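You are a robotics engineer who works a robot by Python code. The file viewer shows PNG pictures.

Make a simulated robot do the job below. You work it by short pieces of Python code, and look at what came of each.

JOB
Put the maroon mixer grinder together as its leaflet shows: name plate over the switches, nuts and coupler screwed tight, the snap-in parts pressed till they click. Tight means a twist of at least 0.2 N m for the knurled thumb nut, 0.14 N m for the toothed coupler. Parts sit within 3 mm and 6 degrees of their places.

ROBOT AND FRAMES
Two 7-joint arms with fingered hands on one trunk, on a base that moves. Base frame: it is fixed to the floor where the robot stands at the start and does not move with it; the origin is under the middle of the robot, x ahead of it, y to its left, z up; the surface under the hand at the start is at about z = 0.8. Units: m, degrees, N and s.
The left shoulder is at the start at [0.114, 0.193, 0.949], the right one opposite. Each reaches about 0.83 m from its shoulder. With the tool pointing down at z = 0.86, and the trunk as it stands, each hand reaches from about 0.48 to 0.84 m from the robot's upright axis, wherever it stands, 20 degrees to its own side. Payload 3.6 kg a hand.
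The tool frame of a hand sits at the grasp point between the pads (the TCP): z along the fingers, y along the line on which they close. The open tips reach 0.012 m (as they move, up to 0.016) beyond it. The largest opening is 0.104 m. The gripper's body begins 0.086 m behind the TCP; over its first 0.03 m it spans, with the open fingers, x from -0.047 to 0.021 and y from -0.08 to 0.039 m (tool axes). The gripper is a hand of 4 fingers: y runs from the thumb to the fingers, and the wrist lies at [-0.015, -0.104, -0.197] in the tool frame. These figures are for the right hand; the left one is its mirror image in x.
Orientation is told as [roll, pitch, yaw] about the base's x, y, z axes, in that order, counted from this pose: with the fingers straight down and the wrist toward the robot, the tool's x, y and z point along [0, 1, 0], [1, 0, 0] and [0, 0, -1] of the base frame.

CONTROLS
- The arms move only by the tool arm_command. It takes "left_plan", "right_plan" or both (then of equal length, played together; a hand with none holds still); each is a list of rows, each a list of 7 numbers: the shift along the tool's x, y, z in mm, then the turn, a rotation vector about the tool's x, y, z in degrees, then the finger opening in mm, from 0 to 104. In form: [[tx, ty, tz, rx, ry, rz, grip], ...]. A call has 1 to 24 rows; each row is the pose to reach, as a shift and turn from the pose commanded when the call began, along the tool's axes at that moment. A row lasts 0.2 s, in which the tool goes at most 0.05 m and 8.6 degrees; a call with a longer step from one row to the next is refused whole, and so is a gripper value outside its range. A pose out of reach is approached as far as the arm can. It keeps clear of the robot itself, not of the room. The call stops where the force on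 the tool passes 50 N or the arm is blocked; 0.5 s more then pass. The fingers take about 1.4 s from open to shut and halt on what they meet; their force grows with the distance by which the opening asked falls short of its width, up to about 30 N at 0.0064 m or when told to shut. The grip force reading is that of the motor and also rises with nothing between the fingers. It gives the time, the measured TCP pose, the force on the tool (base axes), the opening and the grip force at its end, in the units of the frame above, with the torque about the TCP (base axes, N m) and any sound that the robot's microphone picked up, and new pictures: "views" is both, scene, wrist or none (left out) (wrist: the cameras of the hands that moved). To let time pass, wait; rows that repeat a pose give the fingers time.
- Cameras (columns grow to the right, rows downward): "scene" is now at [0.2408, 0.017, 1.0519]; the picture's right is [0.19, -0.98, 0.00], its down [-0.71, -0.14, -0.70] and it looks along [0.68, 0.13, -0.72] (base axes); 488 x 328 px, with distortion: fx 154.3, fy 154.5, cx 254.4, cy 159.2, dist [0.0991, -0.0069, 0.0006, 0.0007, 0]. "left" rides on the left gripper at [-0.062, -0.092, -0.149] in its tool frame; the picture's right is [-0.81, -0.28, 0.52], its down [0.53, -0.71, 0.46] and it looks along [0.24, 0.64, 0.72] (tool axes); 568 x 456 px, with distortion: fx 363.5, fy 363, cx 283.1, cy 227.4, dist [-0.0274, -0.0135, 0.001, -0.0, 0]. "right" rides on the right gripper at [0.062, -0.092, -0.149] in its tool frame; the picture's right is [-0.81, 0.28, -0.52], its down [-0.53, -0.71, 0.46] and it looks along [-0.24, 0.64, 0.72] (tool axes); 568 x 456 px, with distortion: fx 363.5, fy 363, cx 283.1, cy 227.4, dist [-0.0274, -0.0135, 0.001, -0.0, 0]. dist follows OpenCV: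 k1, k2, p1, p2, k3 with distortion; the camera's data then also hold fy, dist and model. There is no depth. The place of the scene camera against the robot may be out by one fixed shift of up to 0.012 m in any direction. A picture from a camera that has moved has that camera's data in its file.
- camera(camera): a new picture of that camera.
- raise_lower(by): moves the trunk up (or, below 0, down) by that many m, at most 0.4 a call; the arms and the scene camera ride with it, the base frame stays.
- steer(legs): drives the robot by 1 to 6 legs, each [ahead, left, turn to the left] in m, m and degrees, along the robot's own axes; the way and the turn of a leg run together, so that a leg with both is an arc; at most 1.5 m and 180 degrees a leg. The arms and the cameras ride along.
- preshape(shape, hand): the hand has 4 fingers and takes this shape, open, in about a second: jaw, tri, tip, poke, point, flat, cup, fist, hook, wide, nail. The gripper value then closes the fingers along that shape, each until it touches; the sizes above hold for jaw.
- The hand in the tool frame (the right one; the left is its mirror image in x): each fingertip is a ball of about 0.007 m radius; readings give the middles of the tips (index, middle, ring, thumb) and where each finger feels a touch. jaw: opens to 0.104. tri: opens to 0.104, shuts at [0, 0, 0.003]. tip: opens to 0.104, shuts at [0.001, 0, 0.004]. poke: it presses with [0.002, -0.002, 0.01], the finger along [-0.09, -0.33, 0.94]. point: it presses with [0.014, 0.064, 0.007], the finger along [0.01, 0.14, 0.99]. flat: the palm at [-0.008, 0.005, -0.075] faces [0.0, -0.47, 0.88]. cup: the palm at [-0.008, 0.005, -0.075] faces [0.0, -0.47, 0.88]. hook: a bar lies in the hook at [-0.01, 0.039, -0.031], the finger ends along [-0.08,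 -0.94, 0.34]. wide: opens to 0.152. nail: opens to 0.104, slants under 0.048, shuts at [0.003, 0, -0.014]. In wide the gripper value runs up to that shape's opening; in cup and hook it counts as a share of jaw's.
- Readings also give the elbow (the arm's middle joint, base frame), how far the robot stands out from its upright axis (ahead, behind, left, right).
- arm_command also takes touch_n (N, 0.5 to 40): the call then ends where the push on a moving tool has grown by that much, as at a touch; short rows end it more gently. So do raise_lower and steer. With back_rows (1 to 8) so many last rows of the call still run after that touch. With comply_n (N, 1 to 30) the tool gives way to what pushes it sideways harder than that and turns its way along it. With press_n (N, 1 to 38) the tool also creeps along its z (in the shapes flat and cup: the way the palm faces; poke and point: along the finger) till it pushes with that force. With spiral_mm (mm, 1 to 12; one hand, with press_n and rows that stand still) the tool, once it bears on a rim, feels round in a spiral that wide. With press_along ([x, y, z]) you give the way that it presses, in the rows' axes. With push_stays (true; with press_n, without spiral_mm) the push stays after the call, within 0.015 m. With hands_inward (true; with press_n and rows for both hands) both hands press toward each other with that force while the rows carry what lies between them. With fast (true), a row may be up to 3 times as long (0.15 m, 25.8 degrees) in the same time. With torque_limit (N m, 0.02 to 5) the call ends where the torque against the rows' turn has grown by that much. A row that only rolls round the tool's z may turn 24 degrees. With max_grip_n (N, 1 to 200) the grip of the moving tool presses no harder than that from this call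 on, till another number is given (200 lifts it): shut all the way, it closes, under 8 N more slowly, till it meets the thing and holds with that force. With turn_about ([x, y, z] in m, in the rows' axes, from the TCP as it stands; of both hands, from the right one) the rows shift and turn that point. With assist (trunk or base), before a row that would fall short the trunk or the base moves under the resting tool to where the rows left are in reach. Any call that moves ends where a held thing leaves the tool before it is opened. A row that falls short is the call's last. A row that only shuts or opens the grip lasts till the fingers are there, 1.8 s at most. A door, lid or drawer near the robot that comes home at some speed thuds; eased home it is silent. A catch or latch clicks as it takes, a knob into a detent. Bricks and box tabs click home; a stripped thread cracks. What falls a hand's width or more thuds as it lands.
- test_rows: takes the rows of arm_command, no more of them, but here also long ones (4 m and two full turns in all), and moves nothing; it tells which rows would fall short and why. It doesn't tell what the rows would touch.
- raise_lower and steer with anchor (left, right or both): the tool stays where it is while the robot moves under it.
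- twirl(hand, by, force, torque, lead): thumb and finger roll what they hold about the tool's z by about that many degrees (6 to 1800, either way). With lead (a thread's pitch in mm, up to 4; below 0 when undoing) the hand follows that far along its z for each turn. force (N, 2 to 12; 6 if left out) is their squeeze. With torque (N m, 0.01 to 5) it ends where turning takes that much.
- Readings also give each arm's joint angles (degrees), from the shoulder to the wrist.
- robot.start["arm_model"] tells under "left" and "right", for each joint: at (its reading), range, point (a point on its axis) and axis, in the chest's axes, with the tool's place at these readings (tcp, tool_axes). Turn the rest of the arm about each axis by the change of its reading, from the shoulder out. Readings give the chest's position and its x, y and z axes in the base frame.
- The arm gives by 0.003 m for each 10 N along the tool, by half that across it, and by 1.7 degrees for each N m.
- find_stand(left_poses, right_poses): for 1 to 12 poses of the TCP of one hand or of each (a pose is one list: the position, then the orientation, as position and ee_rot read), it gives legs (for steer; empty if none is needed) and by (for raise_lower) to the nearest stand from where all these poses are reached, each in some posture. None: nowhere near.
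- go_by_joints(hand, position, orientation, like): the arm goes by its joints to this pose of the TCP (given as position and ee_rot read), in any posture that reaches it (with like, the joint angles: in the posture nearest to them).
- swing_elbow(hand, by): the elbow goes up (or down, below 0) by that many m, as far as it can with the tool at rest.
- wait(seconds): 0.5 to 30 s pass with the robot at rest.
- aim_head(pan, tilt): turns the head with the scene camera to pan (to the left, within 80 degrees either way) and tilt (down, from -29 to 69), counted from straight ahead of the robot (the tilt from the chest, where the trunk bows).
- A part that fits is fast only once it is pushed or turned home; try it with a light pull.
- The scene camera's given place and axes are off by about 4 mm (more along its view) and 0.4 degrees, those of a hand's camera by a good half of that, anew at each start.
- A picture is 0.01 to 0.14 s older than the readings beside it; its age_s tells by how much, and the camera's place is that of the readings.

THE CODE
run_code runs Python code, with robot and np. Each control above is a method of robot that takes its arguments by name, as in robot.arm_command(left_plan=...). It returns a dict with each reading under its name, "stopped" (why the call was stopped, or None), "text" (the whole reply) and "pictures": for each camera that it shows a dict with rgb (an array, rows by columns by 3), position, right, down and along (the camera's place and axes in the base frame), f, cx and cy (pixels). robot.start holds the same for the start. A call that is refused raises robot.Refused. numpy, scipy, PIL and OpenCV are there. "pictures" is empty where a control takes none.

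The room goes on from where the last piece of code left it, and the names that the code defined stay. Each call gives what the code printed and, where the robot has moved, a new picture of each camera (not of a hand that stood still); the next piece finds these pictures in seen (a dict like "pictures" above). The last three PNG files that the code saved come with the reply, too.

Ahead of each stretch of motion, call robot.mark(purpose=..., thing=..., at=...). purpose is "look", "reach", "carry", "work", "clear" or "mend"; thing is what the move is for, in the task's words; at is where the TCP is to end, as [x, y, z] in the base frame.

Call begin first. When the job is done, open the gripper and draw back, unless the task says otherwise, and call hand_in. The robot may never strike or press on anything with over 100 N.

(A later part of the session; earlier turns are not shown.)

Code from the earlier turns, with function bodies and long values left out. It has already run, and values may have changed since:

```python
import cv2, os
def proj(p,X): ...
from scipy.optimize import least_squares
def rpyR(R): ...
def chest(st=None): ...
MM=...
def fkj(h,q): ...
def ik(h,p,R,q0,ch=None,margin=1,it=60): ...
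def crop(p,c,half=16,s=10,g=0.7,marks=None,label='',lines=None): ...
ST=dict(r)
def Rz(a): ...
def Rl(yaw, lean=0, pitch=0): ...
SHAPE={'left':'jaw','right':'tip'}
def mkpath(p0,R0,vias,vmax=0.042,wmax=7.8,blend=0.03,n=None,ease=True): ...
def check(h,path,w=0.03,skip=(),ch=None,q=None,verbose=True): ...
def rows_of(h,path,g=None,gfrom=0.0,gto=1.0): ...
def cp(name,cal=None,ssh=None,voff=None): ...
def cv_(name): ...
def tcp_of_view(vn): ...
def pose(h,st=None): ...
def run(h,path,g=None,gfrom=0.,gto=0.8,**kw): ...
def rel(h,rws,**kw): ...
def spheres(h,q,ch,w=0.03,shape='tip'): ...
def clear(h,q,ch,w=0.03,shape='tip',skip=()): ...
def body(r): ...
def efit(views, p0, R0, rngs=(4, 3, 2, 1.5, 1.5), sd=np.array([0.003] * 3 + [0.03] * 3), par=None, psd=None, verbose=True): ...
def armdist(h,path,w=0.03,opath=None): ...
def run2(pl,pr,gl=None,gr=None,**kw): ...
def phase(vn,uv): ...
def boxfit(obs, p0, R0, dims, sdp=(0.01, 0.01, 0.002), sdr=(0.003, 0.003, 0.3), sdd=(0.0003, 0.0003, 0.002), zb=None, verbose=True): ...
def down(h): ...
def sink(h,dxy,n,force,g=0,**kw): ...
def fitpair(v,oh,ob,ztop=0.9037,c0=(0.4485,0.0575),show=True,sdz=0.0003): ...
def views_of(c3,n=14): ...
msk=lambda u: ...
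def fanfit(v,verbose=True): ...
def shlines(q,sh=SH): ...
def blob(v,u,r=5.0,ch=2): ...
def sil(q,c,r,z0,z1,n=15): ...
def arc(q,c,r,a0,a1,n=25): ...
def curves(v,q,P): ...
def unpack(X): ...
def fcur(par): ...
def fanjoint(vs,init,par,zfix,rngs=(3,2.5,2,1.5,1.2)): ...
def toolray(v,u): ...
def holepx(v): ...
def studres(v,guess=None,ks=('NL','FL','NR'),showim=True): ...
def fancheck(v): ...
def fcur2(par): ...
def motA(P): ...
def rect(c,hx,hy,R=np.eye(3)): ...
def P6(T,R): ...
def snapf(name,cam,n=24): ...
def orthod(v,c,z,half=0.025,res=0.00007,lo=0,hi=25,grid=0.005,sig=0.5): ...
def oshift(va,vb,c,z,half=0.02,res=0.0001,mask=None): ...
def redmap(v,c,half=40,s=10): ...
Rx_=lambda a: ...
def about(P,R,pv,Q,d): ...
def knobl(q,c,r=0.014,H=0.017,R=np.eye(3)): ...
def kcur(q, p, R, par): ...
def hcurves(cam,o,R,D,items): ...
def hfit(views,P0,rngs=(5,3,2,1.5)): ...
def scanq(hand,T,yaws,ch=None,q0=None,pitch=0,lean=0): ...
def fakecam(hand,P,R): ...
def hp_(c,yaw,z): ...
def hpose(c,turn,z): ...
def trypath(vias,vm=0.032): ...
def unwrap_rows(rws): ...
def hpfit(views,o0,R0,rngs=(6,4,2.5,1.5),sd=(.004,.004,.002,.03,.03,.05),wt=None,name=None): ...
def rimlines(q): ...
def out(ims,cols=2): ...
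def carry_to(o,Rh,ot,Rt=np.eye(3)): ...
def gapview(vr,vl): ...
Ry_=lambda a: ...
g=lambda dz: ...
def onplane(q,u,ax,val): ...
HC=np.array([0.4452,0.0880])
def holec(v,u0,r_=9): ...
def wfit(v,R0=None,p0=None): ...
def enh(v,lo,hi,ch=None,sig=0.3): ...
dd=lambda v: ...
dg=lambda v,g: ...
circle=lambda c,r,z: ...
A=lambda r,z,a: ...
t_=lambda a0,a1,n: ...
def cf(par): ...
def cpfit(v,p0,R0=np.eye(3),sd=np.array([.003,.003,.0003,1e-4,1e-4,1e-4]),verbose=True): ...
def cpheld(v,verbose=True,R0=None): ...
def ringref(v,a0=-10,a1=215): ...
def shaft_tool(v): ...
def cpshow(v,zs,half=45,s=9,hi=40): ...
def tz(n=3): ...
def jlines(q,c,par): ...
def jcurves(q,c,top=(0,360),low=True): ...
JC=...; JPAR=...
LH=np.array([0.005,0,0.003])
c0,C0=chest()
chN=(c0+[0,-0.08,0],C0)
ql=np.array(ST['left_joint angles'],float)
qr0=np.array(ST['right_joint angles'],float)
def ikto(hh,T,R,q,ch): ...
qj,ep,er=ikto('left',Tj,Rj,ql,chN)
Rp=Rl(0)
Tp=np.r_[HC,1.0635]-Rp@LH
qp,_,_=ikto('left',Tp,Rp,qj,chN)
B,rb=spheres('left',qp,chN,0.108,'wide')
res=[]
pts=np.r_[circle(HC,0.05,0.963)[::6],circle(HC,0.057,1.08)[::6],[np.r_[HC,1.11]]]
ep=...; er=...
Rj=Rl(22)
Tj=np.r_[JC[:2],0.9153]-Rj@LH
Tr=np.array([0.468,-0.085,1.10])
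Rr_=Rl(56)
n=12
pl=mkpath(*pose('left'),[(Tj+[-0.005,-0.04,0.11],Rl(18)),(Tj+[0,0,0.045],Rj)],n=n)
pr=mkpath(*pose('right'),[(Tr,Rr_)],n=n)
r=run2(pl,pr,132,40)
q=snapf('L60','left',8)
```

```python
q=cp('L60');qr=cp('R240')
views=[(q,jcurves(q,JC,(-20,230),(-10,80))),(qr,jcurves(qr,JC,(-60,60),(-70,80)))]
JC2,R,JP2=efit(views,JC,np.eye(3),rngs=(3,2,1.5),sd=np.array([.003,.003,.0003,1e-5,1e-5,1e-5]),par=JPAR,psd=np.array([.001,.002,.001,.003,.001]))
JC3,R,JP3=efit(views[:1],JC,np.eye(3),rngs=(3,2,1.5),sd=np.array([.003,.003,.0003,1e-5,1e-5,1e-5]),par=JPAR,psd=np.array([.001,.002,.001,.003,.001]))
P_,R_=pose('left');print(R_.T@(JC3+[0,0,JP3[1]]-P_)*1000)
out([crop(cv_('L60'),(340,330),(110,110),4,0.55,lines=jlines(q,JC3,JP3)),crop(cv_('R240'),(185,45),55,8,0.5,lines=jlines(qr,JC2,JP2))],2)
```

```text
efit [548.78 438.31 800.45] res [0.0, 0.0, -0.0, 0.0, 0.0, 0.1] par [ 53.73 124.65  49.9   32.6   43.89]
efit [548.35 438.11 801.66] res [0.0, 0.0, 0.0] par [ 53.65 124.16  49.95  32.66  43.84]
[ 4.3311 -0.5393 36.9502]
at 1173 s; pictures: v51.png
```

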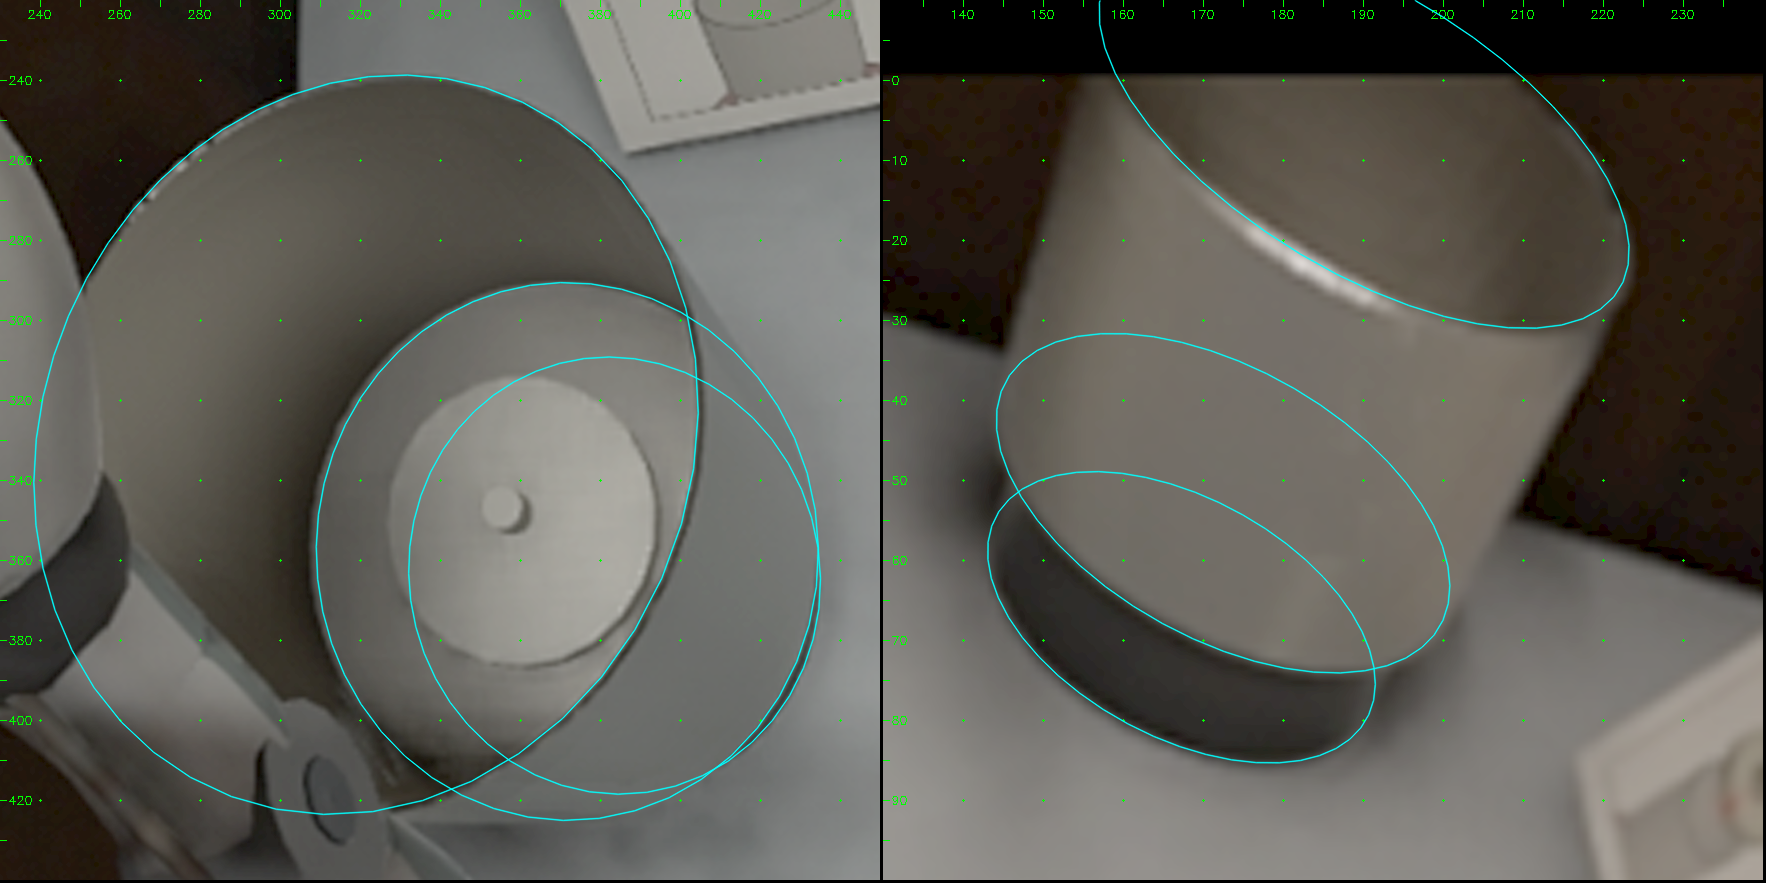

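```python
hl='left'
r=rel(hl,[[-0.5,-0.8,z,0,0,0,132] for z in (8,20,31,38,43,46.5)],touch_n=4)
print(r['left_fingertips'])
if not r['stopped']:
    r=rel(hl,[[0,0,0,0,0,0,116],[0,0,0,0,0,0,0]],max_grip_n=22)
    print(r['left_fingertips'])
q=snapf('L61','left',8)
out([crop(cv_('L61'),(300,310),(180,140),4,0.55,lines=jlines(q,JC3,JP3))],1)
```

```text
t 1175.2 left [0.5477, 0.4336, 0.9153] [0.1, -0.2, 21.9] F [-0.3, -0.1, 0.5] T [0.01, -0.01, 0.02] w 0.1317 gf 0.1 q [127, 78, -105, 79, 75, -49, 31] el [0.16 0.38 1.15]
   est [0.5493 0.4336 0.916 ] [ 0.08 -0.15 21.91]
[[-0.0051, 0.0727, -0.006], [0.0106, 0.0728, -0.0054], [0.0274, 0.0729, -0.0086], [-0.0005, -0.0742, -0.0064]]
t 1177.1 left [0.5509, 0.4336, 0.9148] [0.1, -0.3, 21.9] F [1.5, 0.4, 1.4] T [0.02, -0.03, -0.01] w 0.1038 gf 15.0 q [128, 78, -105, 79, 75, -49, 31] el [0.16 0.39 1.15]
  >> left_touch: [[-0.0056, 0.0507, -0.0092], [0.0106, 0.0503, 0.0032], -, [0.0005, -0.0543, -0.0089]]
   est [0.5497 0.4336 0.9157] [ 0.09 -0.18 21.91]
[[-0.0075, 0.0617, 0.0025], [0.0109, 0.0563, 0.0033], [0.0266, 0.0538, -0.0006], [0.0, -0.0643, -0.0007]]
at 1177 s; pictures: scene, left, v52.png
```

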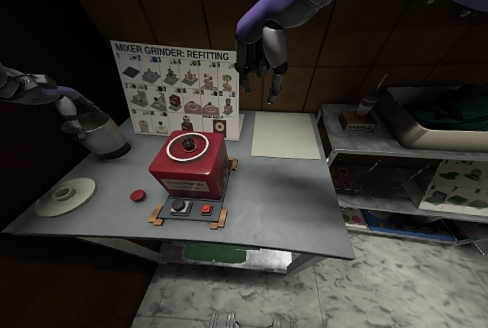

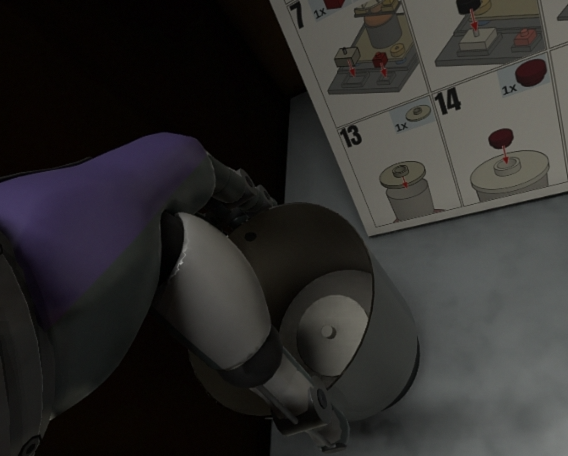

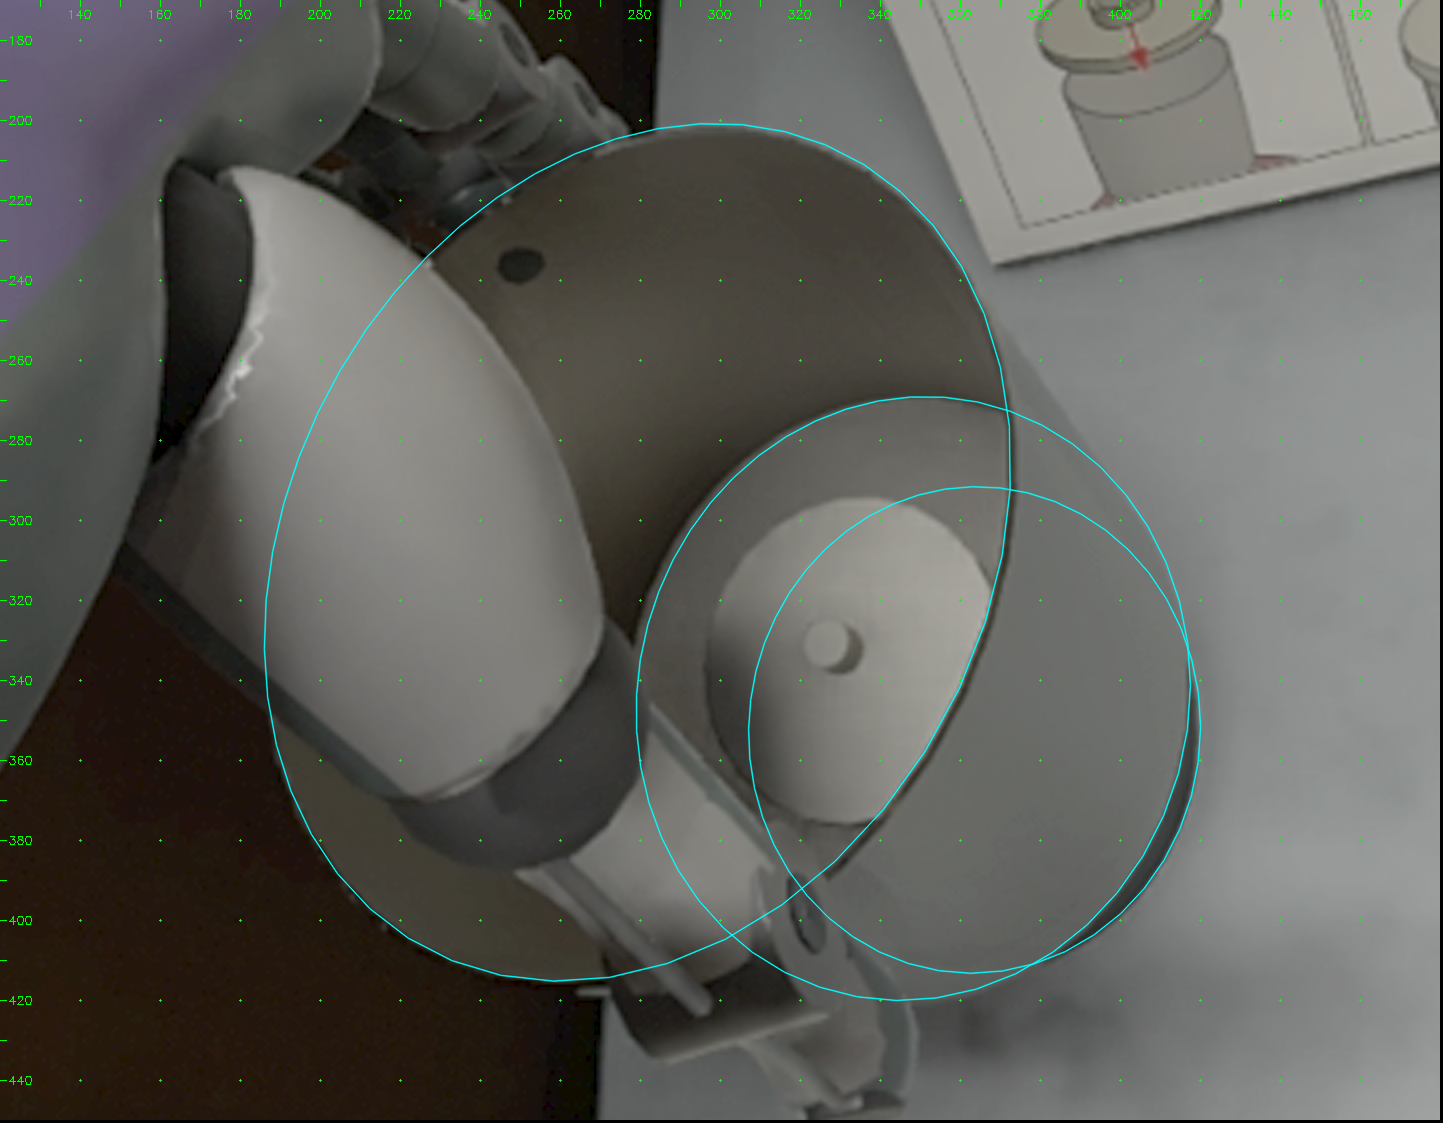

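```python
robot.mark(purpose='carry',thing='jar',at=[0.446,0.083,1.064])
r=rel(hl,[[0,0,0,0,0,0,0],[0,0,-3,0,0,0,0],[0,0,-9,0,0,0,0],[0,0,-15,0,0,0,0],[0,0,-15,0,0,0,0],[0,0,-15,0,0,0,0]],max_grip_n=22)
print(r['left_fingertips'],r.get('left_mean force'))
q=snapf('L62','left',8);qr=snapf('R241','right',8)
JL=np.array([0.0043,0.0003,0.1135])
def jfit(vl,vr=None,top=(-20,230),rtop=(-60,60),rlow=(-70,80),llow=(-10,70),verbose=True,R0=None):
    q=cp(vl);P_,R_=tcp_of_view(vl);p0=P_+R_@JL
    views=[(q,jcurves(q,p0,top,llow)(JP3))]
    if vr: qr=cp(vr);views.append((qr,jcurves(qr,p0,rtop,rlow)(JP3)))
    p,R=efit(views,p0,np.eye(3) if R0 is None else R0,rngs=(5,3,2,1.5),sd=np.array([.004,.004,.002,.05,.05,1e-5]),verbose=verbose)
    print('foot',(p*1000).round(1),'in tool',(R_.T@(p-P_)*1000).round(1),'axis deg',np.degrees(R[:2,2]).round(2),'top in tool',(R_.T@(p+R[:,2]*JP3[1]-P_)*1000).round(1))
    return p,R
def jl2(q,p,R):
    rt,H,rb,hb,rf=JP3
    return [proj(q,p+circle((0,0),r_,z_)@R.T) for r_,z_ in((rt,H),(rb,hb),(rf,0))]
p,R=jfit('L62');p2,R2=jfit('L62','R241')
out([crop(cv_('L62'),(305,310),(125,115),4,0.55,lines=jl2(q,p,R)),crop(cv_('R241'),(185,45),55,7,0.5,lines=jl2(qr,p2,R2))],2)
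```

```text
STOP: stopped in row 6 (left hand): the held thing left the tool; the commanded pose is now the measured one
t 1178.9 left [0.5491, 0.4337, 0.9312] [0.0, -0.2, 21.8] F [-0.6, -0.2, 0.3] T [-0.02, 0.05, -0.02] w 0.0222 gf 22.5 q [129, 78, -104, 80, 75, -52, 30] el [0.16 0.39 1.15]
  >> left_touch: [[-0.0067, 0.0069, 0.0007], [0.0132, 0.01, -0.0004], -, [-0.0006, 0.0035, 0.0011]]
   est [0.5496 0.4337 0.9312] [ 0.08 -0.22 21.89]
[[-0.0052, 0.0117, 0.0015], [0.0113, 0.014, 0.0025], [0.0274, 0.046, 0.0014], [-0.0009, -0.0009, -0.0028]] [0.18, -1.08, 2.16]
efit [549.1  441.79 817.1 ] res [-0.01, 0.0, 0.0] par []
foot [549.1 441.8 817.1] in tool [  7.5   2.  114.5] axis deg [-0.54 -1.25] top in tool [ 5.6  0.4 -9.6]
efit [552.   441.14 815.95] res [0.0, 0.0, 0.0, 0.0, 0.0, 0.0] par []
foot [552.  441.1 815.9] in tool [  5.8   4.5 115.7] axis deg [-1.73 -0.67] top in tool [ 6.   0.9 -8.4]
at 1179 s; pictures: scene, left
```

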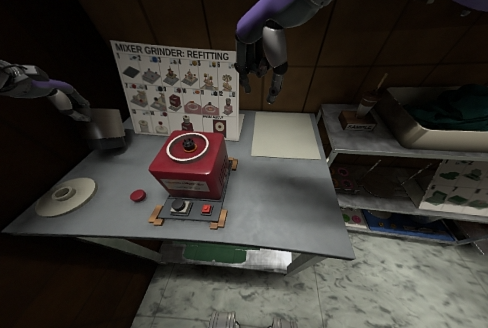

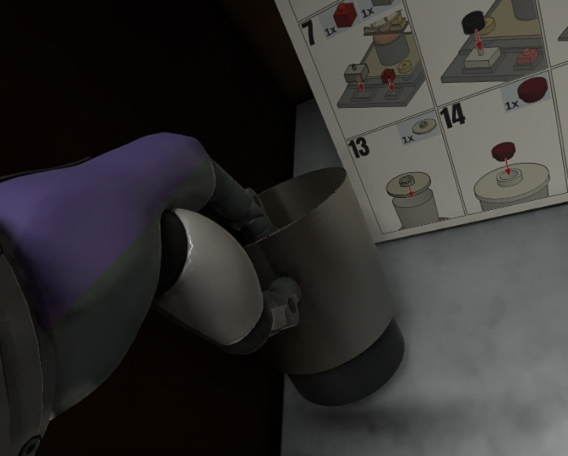

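```python
snapf('S31','scene',8)
out([crop(cv_('L62'),(320,290),(110,130),4,0.45)],1)
out([crop(cv_('R241'),(190,50),(70,55),7,0.45),crop(cv_('S31'),(100,125),(45,45),8,0.45)],2)
```

```text
at 1179 s; pictures: v54.png, v55.png
```

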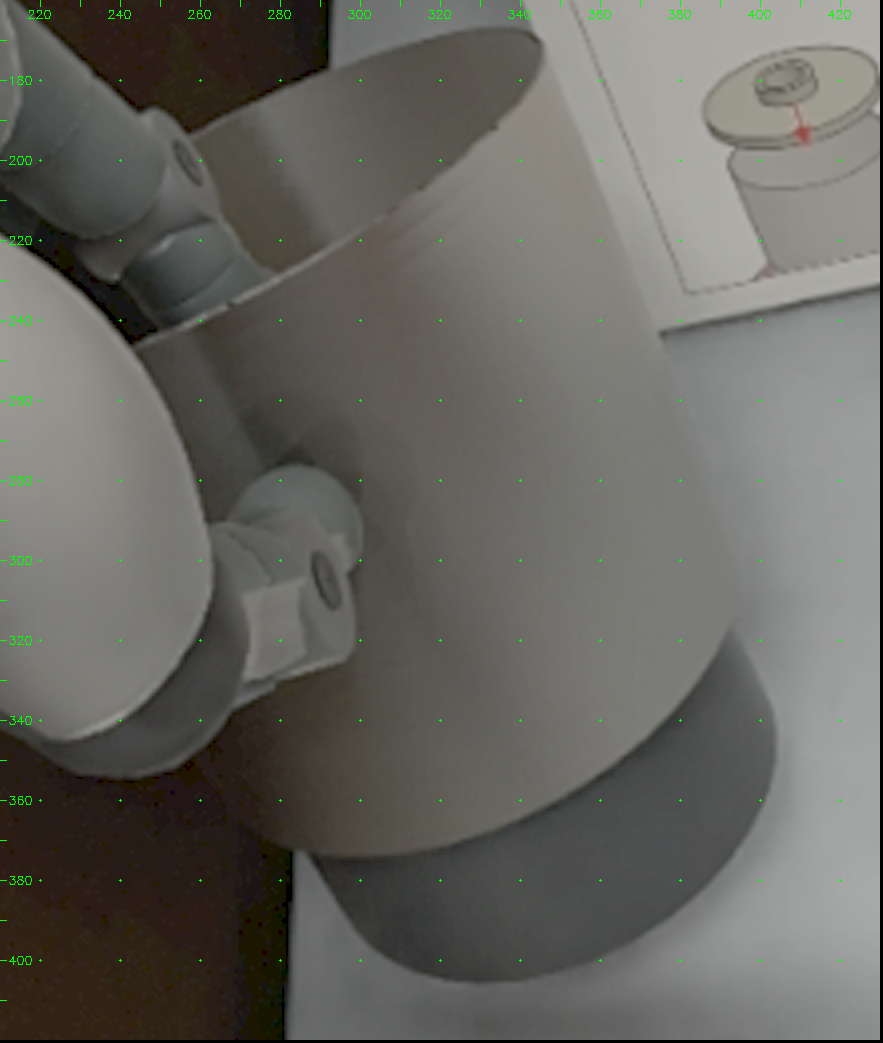

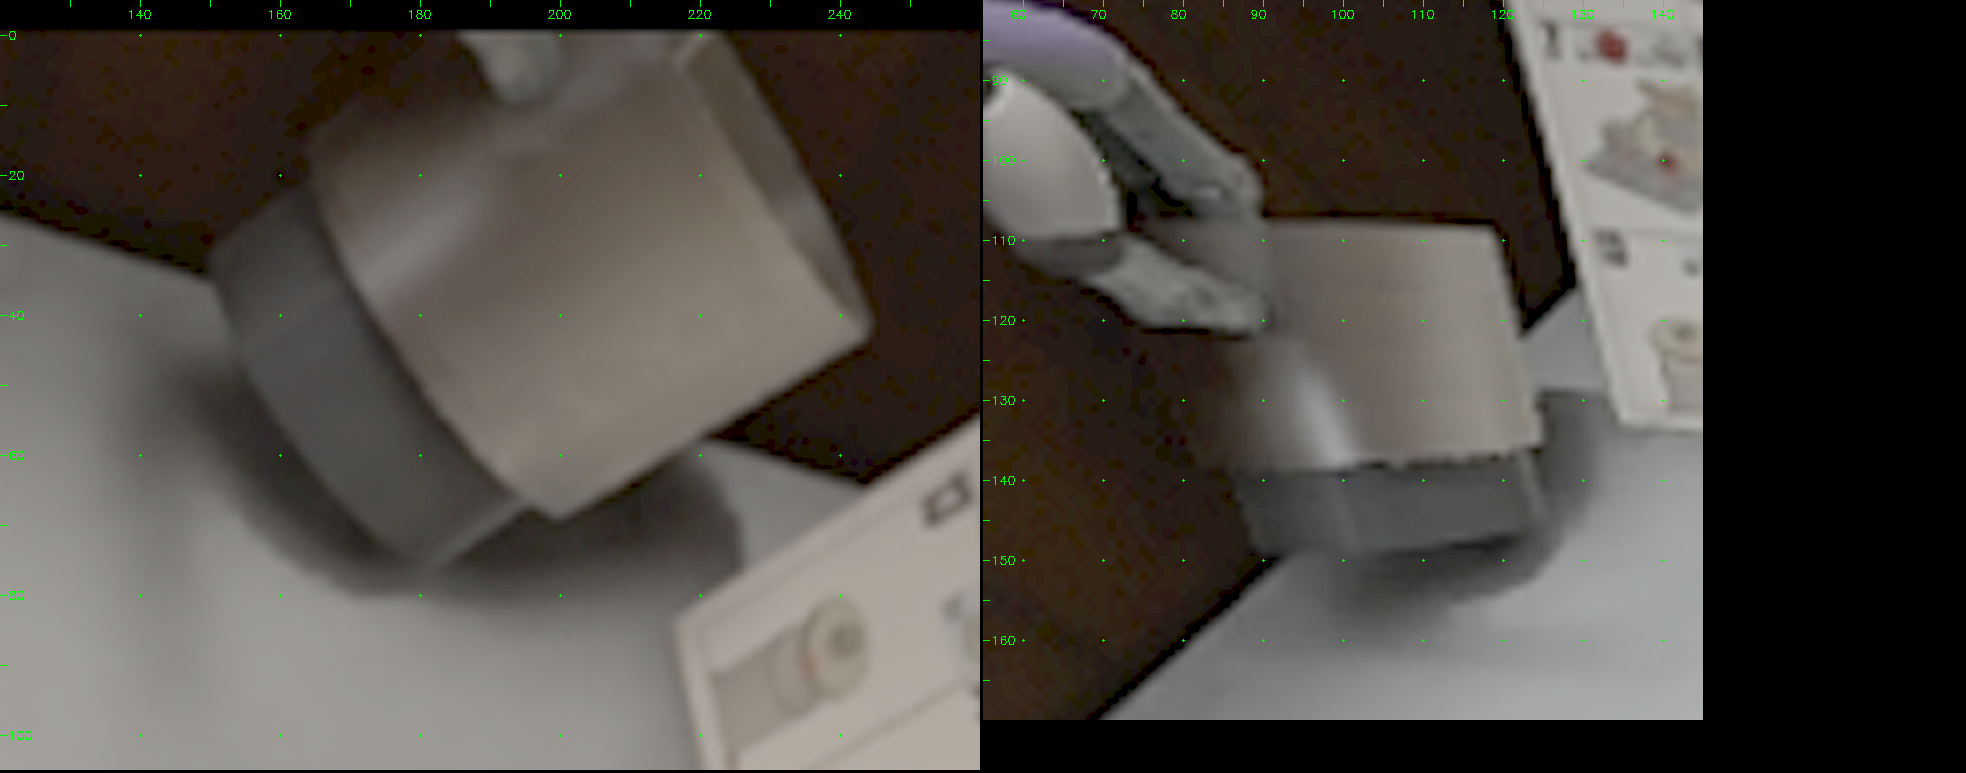

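```python
r=robot.wait(seconds=1.0);print(r['left_mean force'],r['left_ft_torque'],r['left_fingertips'],r['left_touch'],r['left_grip_force'])
q=snapf('L63','left',8);qr=snapf('R242','right',8);qs=snapf('S32','scene',8)
P_,R_=pose('left')
def jsil(q,p,R,r0,z0,r1,z1,n=10):
    d=R.T@(q['position']-p);az=np.arctan2(d[1],d[0]);D=np.hypot(d[0],d[1]);o=[]
    for s in (-1,1):
        a=az+s*np.arccos(min(1,(r0+r1)/2/D));f=np.linspace(0.1,0.9,n)
        o.append(np.c_[(r0+(r1-r0)*f)*np.cos(a),(r0+(r1-r0)*f)*np.sin(a),z0+(z1-z0)*f])
    return o
# hand-picked edge points
pts={'L63':dict(top=[(243,246),(280,229),(315,208),(335,190),(345,172),(335,167),(310,173),(270,188)],low=[(290,374),(320,372),(350,361),(380,339),(392,320)],foot=[(303,396),(330,405),(360,399),(390,380),(403,353)]),
     'R242':dict(top=[(217,3),(224,16),(234,33),(243,42),(243,35),(233,15)],low=[(164,18),(168,31),(180,50),(193,64),(200,69)],foot=[(150,31),(155,48),(168,66),(181,76)]),
     'S32':dict(top=[(80,107),(100,107.5),(118,108.5)],low=[(88,138.7),(100,138.3),(115,137),(124.5,135.3)],foot=[(90,149),(100,149),(115,147.8),(124,146)])}
def ptfit(pts,p0,R0):
    def f(x):
        R=cv2.Rodrigues(np.r_[x[3:5],0.])[0]@R0;p=p0+x[:3];e=[]
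        for v,d in pts.items():
            q=cp(v)
            for k,(r_,z_) in dict(top=(JP3[0],JP3[1]),low=(JP3[2],JP3[3]),foot=(JP3[4],0)).items():
                if k not in d: continue
                U=proj(q,p+A(r_,z_,t_(0,360,721))@R.T)
                e+=[np.linalg.norm(U-np.array(u),axis=1).min() for u in d[k]]
        return np.array(e)
    s=least_squares(f,np.zeros(5),x_scale=[1e-3]*3+[1e-2]*2,diff_step=None,jac='3-point',loss='soft_l1') if False else None
    from scipy.optimize import minimize
    sc=np.array([1e-3]*3+[1e-2]*2)
    s=minimize(lambda y:np.sum(np.sqrt(f(y*sc)**2+0.25)),np.zeros(5),method='Powell',options=dict(maxiter=30,xtol=1e-2,ftol=1e-4))
    x=s.x*sc;print('res',np.round(np.median(f(x)),2),np.round(f(x).max(),2))
    return p0+x[:3],cv2.Rodrigues(np.r_[x[3:5],0.])[0]@R0
up=R_@np.array([0,np.sin(0.7),-np.cos(0.7)]);rad=R_@np.array([0,np.cos(0.7),np.sin(0.7)])
R0=np.c_[rad,np.cross(up,rad),up];p0=P_+R_@[0.003,0.005,0.001]+rad*0.052-up*0.09
pj,Rjar=ptfit(pts,p0,R0)
C=pj+circle((0,0),JP3[4],0)@Rjar.T;Ct=pj+circle((0,0),JP3[0],JP3[1])@Rjar.T
print('foot centre',pj,'axis',Rjar[:,2],'tilt',np.degrees(np.arccos(Rjar[2,2])),'lowest',C[C[:,2].argmin()],'top maxy',Ct[:,1].max(),'maxx',Ct[:,0].max())
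print('axis in tool',R_.T@Rjar[:,2],'foot in tool',R_.T@(pj-P_),'pinch in jar',Rjar.T@(P_+R_@[0,0.005,0.001]-pj))
out([crop(cv_('L63'),(320,290),(110,130),3,0.45,lines=jl2(q,pj,Rjar)),crop(cv_('R242'),(190,50),(55,55),6,0.45,lines=jl2(qr,pj,Rjar)),crop(cv_('S32'),(100,125),(35,45),7,0.45,lines=jl2(qs,pj,Rjar))],3)
```

```text
[-0.89, -0.17, 1.54] [-0.04, 0.06, 0.01] [[-0.0054, 0.0096, 0.0019], [0.0101, 0.0126, 0.003], [0.0281, 0.035, 0.0009], [-0.0024, -0.0016, -0.0018]] [[-0.0064, 0.0055, -0.0001], [0.0116, 0.0081, 0.001], None, [-0.0014, 0.0015, 0.0015]] 22.1
res 0.46 2.4
foot centre [0.5433 0.4461 0.8251] axis [0.5559 0.0581 0.8292] tilt 33.97838361562941 lowest [0.5797 0.4479 0.8006] top maxy 0.506827067927701 maxx 0.6568833730934137
axis in tool [-0.1524  0.5404 -0.8275] foot in tool [ 0.0136 -0.0016  0.107 ] pinch in jar [-0.052   0.0065  0.0933]
at 1180 s; pictures: scene, left, v56.png
```

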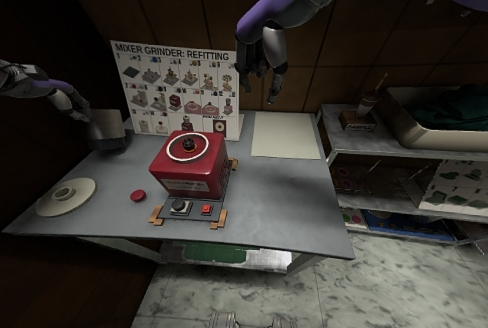

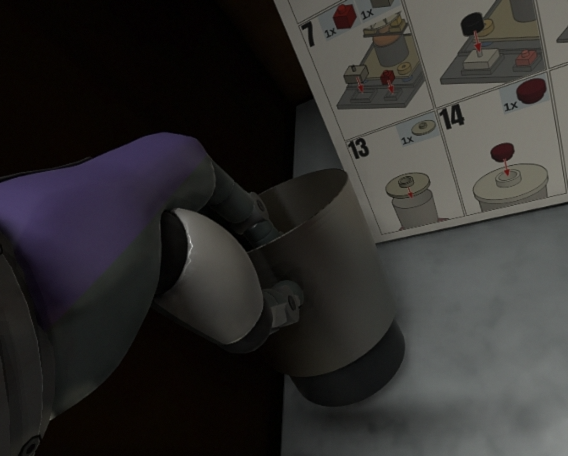

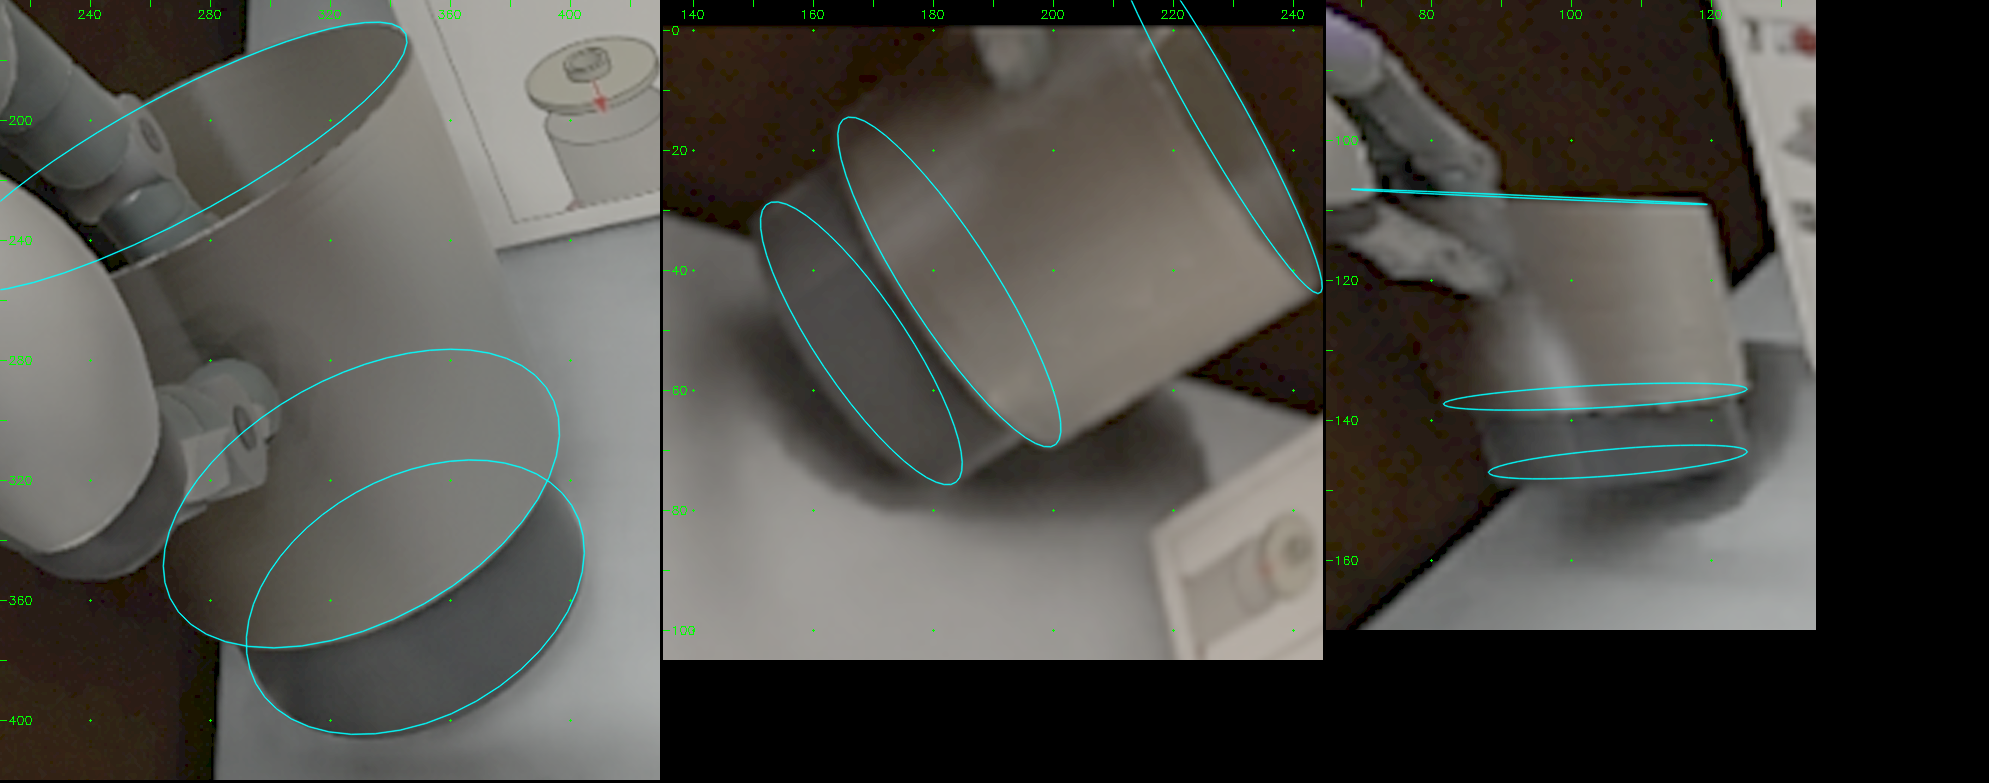

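```python
hl='left'
r=robot.camera(camera='left');print(ST['time_s'],pose('left')[0],ST['left_width'],ST['left_grip_force'])
P_,R_=pose('left')
ax=np.cross(Rjar[:,2],[0,0,1.]);ang=np.arcsin(np.linalg.norm(ax));ax/=np.linalg.norm(ax)
piv=C[C[:,2].argmin()]
Q=cv2.Rodrigues(ax*ang)[0]
Pu=piv+Q@(P_-piv);Ru=Q@R_;ju=piv+Q@(pj-piv)
print('TCP',Pu,rpyR(Ru),'jar',ju)
SHAPE['left']='jaw'
path=[(piv+cv2.Rodrigues(ax*ang*f)[0]@(P_-piv),cv2.Rodrigues(ax*ang*f)[0]@R_) for f in np.linspace(0,1,9)[1:]]
d_,qu=check('left',path,0.02,('jar',))
print(robot.test_rows(left_plan=rows_of('left',path,0))['text'][:400])
off=Pu-ju
ch=chest()
for dy in (0,-20,-35,-50,-65,-80,-95):
    Z=Rz(dy);T_=np.r_[HC,0.951]+Z@off;R=Z@Ru
    q1,ep,er=ikto('left',Pu+[0,-0.05,0.2],Rz(dy/2)@Ru,qu,ch);q1,ep,er=ikto('left',T_+[0,0,0.04],R,q1,ch);q2,ep2,er2=ikto('left',T_,R,q1,ch)
    A_,ra=spheres('left',q2,ch,0.02,'jaw');B,rb=spheres('right',np.array(ST['right_joint angles'],float),ch,0.04,'tip')
    D=(np.linalg.norm(A_[:,None]-B[None],axis=2)-ra[:,None]-rb[None]).min()
    print(dy,T_.round(3),rpyR(R).round(),'err',round(ep),round(er),round(ep2),round(er2),q2.round(),clear('left',q2,ch,0.02,'jaw',('jar',))[:1],'arms',round(D,3),'wrist',(T_+R@[0.015,-0.104,-0.197]).round(3))
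print(MM['left']['rg'])
```

```text
1178.9 [0.5496 0.4337 0.9321] 0.0222 22.5
TCP [0.4818 0.4267 0.8921] [-10.4342 -32.7137  25.0232] jar [0.5359 0.4453 0.8006]
check left 8 rows; unreach [] clear [(0.034, 'lwall', 'row0', 's3'), (0.085, 'table', 'row7', 's12'), (0.135, 'leaflet', 'row0', 's0')] q [ 141.  105. -134.  107.  -11.  -21.  105.]
every row is in reach
left fingertips at the last pose, as now bent (base frame): [[0.493, 0.425, 0.895], [0.489, 0.44, 0.894], [0.5, 0.464, 0.906], [0.48, 0.424, 0.892]]
0 [0.391 0.069 1.042] [-10. -33.  25.] err 46 14 53 16 [ 156.   33. -113.  144.   63. -110.  134.] [(0.068, 'coup', 4)] arms 0.047 wrist [0.197 0.034 1.147]
-20 [0.388 0.089 1.042] [-10. -33.   5.] err 49 15 57 17 [ 148.   92. -104.  144.   62.  -53.   62.] [(0.064, 'coup', 4)] arms 0.158 wrist [0.194 0.122 1.147]
-35 [0.39  0.104 1.042] [-10. -33. -10.] err 28 9 31 10 [118. 105. -85. 144.  71. -26.  38.] [(0.063, 'housing', 4)] arms 0.172 wrist [0.211 0.186 1.147]
-50 [0.396 0.117 1.042] [-10. -33. -25.] err 0 0 2 1 [ 71. 116. -52. 144.  40.   0.  65.] [(0.063, 'housing', 4)] arms 0.172 wrist [0.245 0.244 1.147]
-65 [0.405 0.129 1.042] [-10. -33. -40.] err 0 0 0 0 [ 54. 116. -40. 131.  18.  23.  82.] [(0.063, 'housing', 4)] arms 0.177 wrist [0.292 0.29  1.147]
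-80 [0.417 0.138 1.042] [-10. -33. -55.] err 0 0 0 0 [ 44. 105. -25. 116.  -3.  43.  98.] [(0.063, 'housing', 4)] arms 0.18 wrist [0.349 0.323 1.147]
-95 [0.431 0.143 1.042] [-10. -33. -70.] err 0 0 0 0 [ 57.  73. -14. 100. -40.  73. 125.] [(0.063, 'housing', 4)] arms 0.18 wrist [0.413 0.34  1.147]
[[ -66.  170.]
 [ -23.  147.]
 [-147.  147.]
 [   2.  144.]
 [-164.  164.]
 [-115.  115.]
 [-172.  172.]]
at 1180 s; pictures: scene
```

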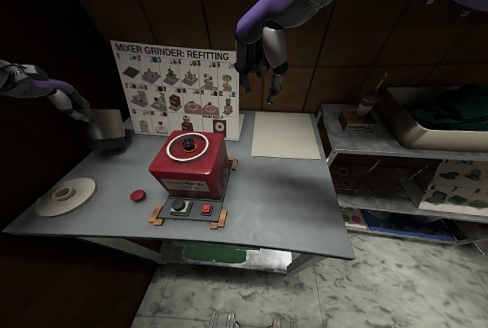

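```python
robot.mark(purpose='mend',thing='jar',at=Pu.tolist())
fs=np.cumsum([0.5,1,1,1,1,1,1,1,0.7,0.35]);fs/=fs[-1]
path=[(piv+cv2.Rodrigues(ax*ang*f)[0]@(P_-piv)+[0,0,0.001*min(1,3*f)],cv2.Rodrigues(ax*ang*f)[0]@R_) for f in fs]
r=run(hl,path,0,touch_n=10,max_grip_n=26)
print(r['left_fingertips'],r['stands out'])
q=snapf('L64','left',8);qr=snapf('R243','right',8);qs=snapf('S33','scene',8)
out([crop(cv_('L64'),(320,290),(110,130),3,0.45,lines=jl2(q,ju,np.eye(3))),crop(cv_('R243'),(180,50),(55,55),6,0.45,lines=jl2(qr,ju,np.eye(3))),crop(cv_('S33'),(90,130),(35,45),7,0.45,lines=jl2(qs,ju,np.eye(3)))],3)
```

```text
t 1183.6 left [0.4826, 0.4243, 0.897] [-10.7, -33.0, 25.2] F [-0.5, -0.3, 3.1] T [-0.04, 0.11, -0.04] w 0.0091 gf 25.9 q [141, 105, -133, 107, -10, -21, 104] el [0.02 0.39 1.1 ]
  >> left_touch: [[-0.0036, 0.0075, 0.0022], [0.012, 0.0059, -0.0004], [0.0289, 0.0098, -0.0032], [-0.0002, 0.0019, 0.0013]]
   est [0.482  0.4261 0.8944] [-10.54 -32.83  25.1 ]
[[-0.0023, 0.0105, 0.0034], [0.012, 0.0093, 0.002], [0.0271, 0.0153, -0.0006], [-0.0012, -0.0019, -0.002]] [0.528, 0.266, 0.585, 0.403]
at 1184 s; pictures: scene, left, v57.png
```

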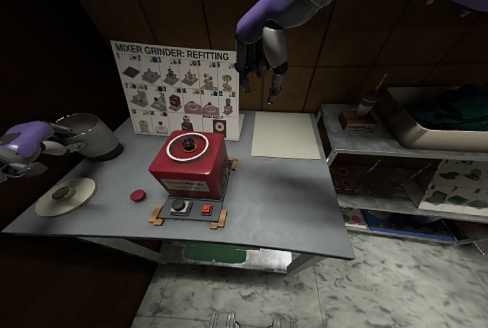

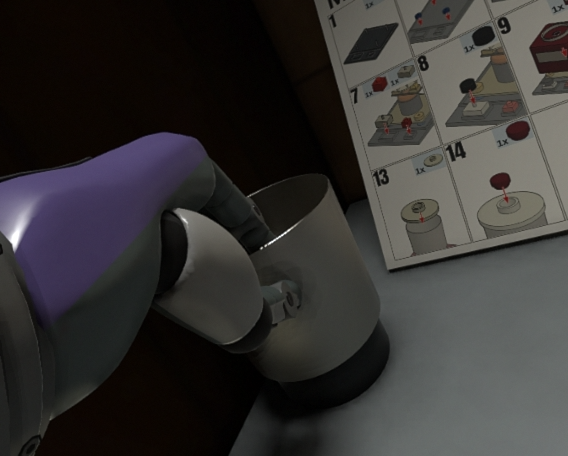

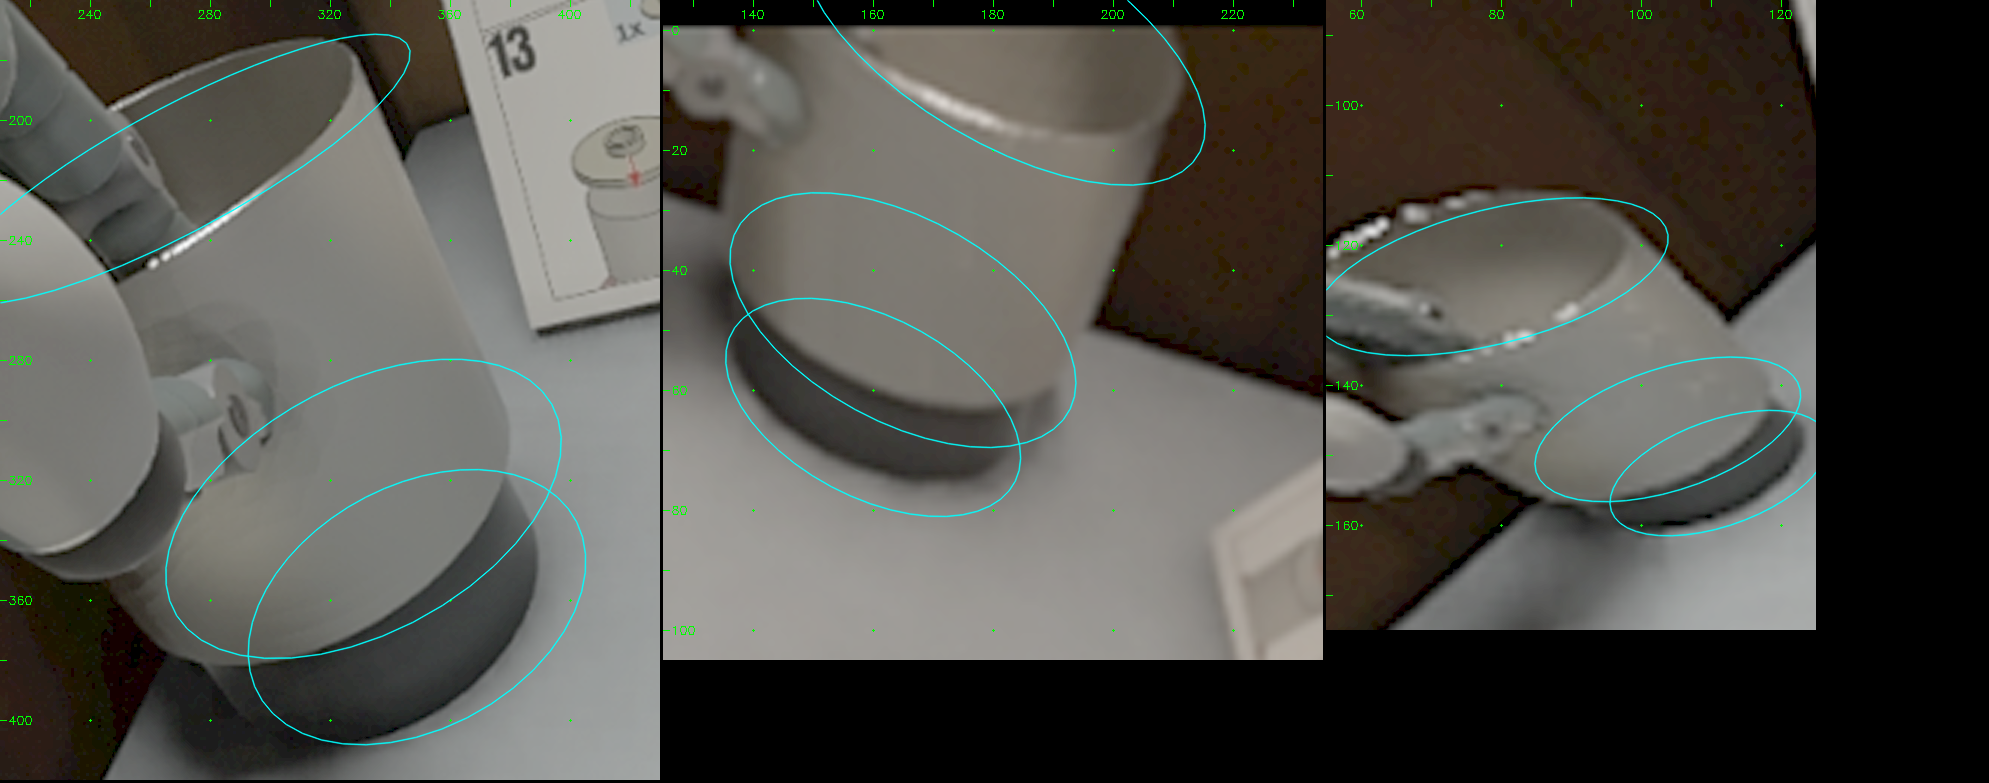

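```python
def jviews(names,p0,R0):
    vs=[]
    for v,(top,low) in names.items():
        q=cp(v);d=R0.T@(q['position']-p0);az=np.degrees(np.arctan2(d[1],d[0]));rt,H,rb,hb,rf=JP3;cs=[]
        for tp in top: cs.append(A(rt,H,t_(az+tp[0],az+tp[1],24)))
        if low: cs+=[A(rb,hb,t_(az+low[0],az+low[1],24)),A(rf,0,t_(az+low[0],az+low[1],24))]
        vs.append((q,cs))
    return vs
def jfit2(names,p0,R0,rngs=(6,4,3,2,1.5),sd=np.array([.006,.006,.004,.08,.08,1e-5])):
    p,R=efit(jviews(names,p0,R0),p0,R0,rngs=rngs,sd=sd)
    P_,R_=pose('left')
    print('foot',(p*1000).round(1),'axis deg',np.degrees(R[:2,2]).round(2),'foot in tool',(R_.T@(p-P_)*1000).round(1),'axis in tool',(R_.T@R[:,2]).round(3),'pinch in jar',(R.T@(P_+R_@[0,0.004,0.001]-p)*1000).round(1))
    return p,R
p0=np.array([0.535,0.457,0.802])
p,R=jfit2({'L64':([(10,170)],(-20,80)),'R243':([(-20,100)],(-70,70)),'S33':([(20,230)],(-20,80))},p0,np.eye(3))
out([crop(cv_('L64'),(320,290),(110,130),3,0.45,lines=jl2(q,p,R)),crop(cv_('R243'),(180,50),(55,55),6,0.45,lines=jl2(qr,p,R)),crop(cv_('S33'),(90,130),(35,45),7,0.45,lines=jl2(qs,p,R))],3)
```

```text
efit [536.38 455.36 804.19] res [0.0, -0.06, 0.0, -0.12, -0.03, 0.07, 0.15, 0.1, 0.32] par []
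foot [536.4 455.4 804.2] axis deg [-3.54 -0.17] foot in tool [ 23.4   2.7 106.8] axis in tool [-0.136  0.494 -0.859] pinch in jar [-44.9 -27.5  94.7]
at 1184 s; pictures: v58.png
```

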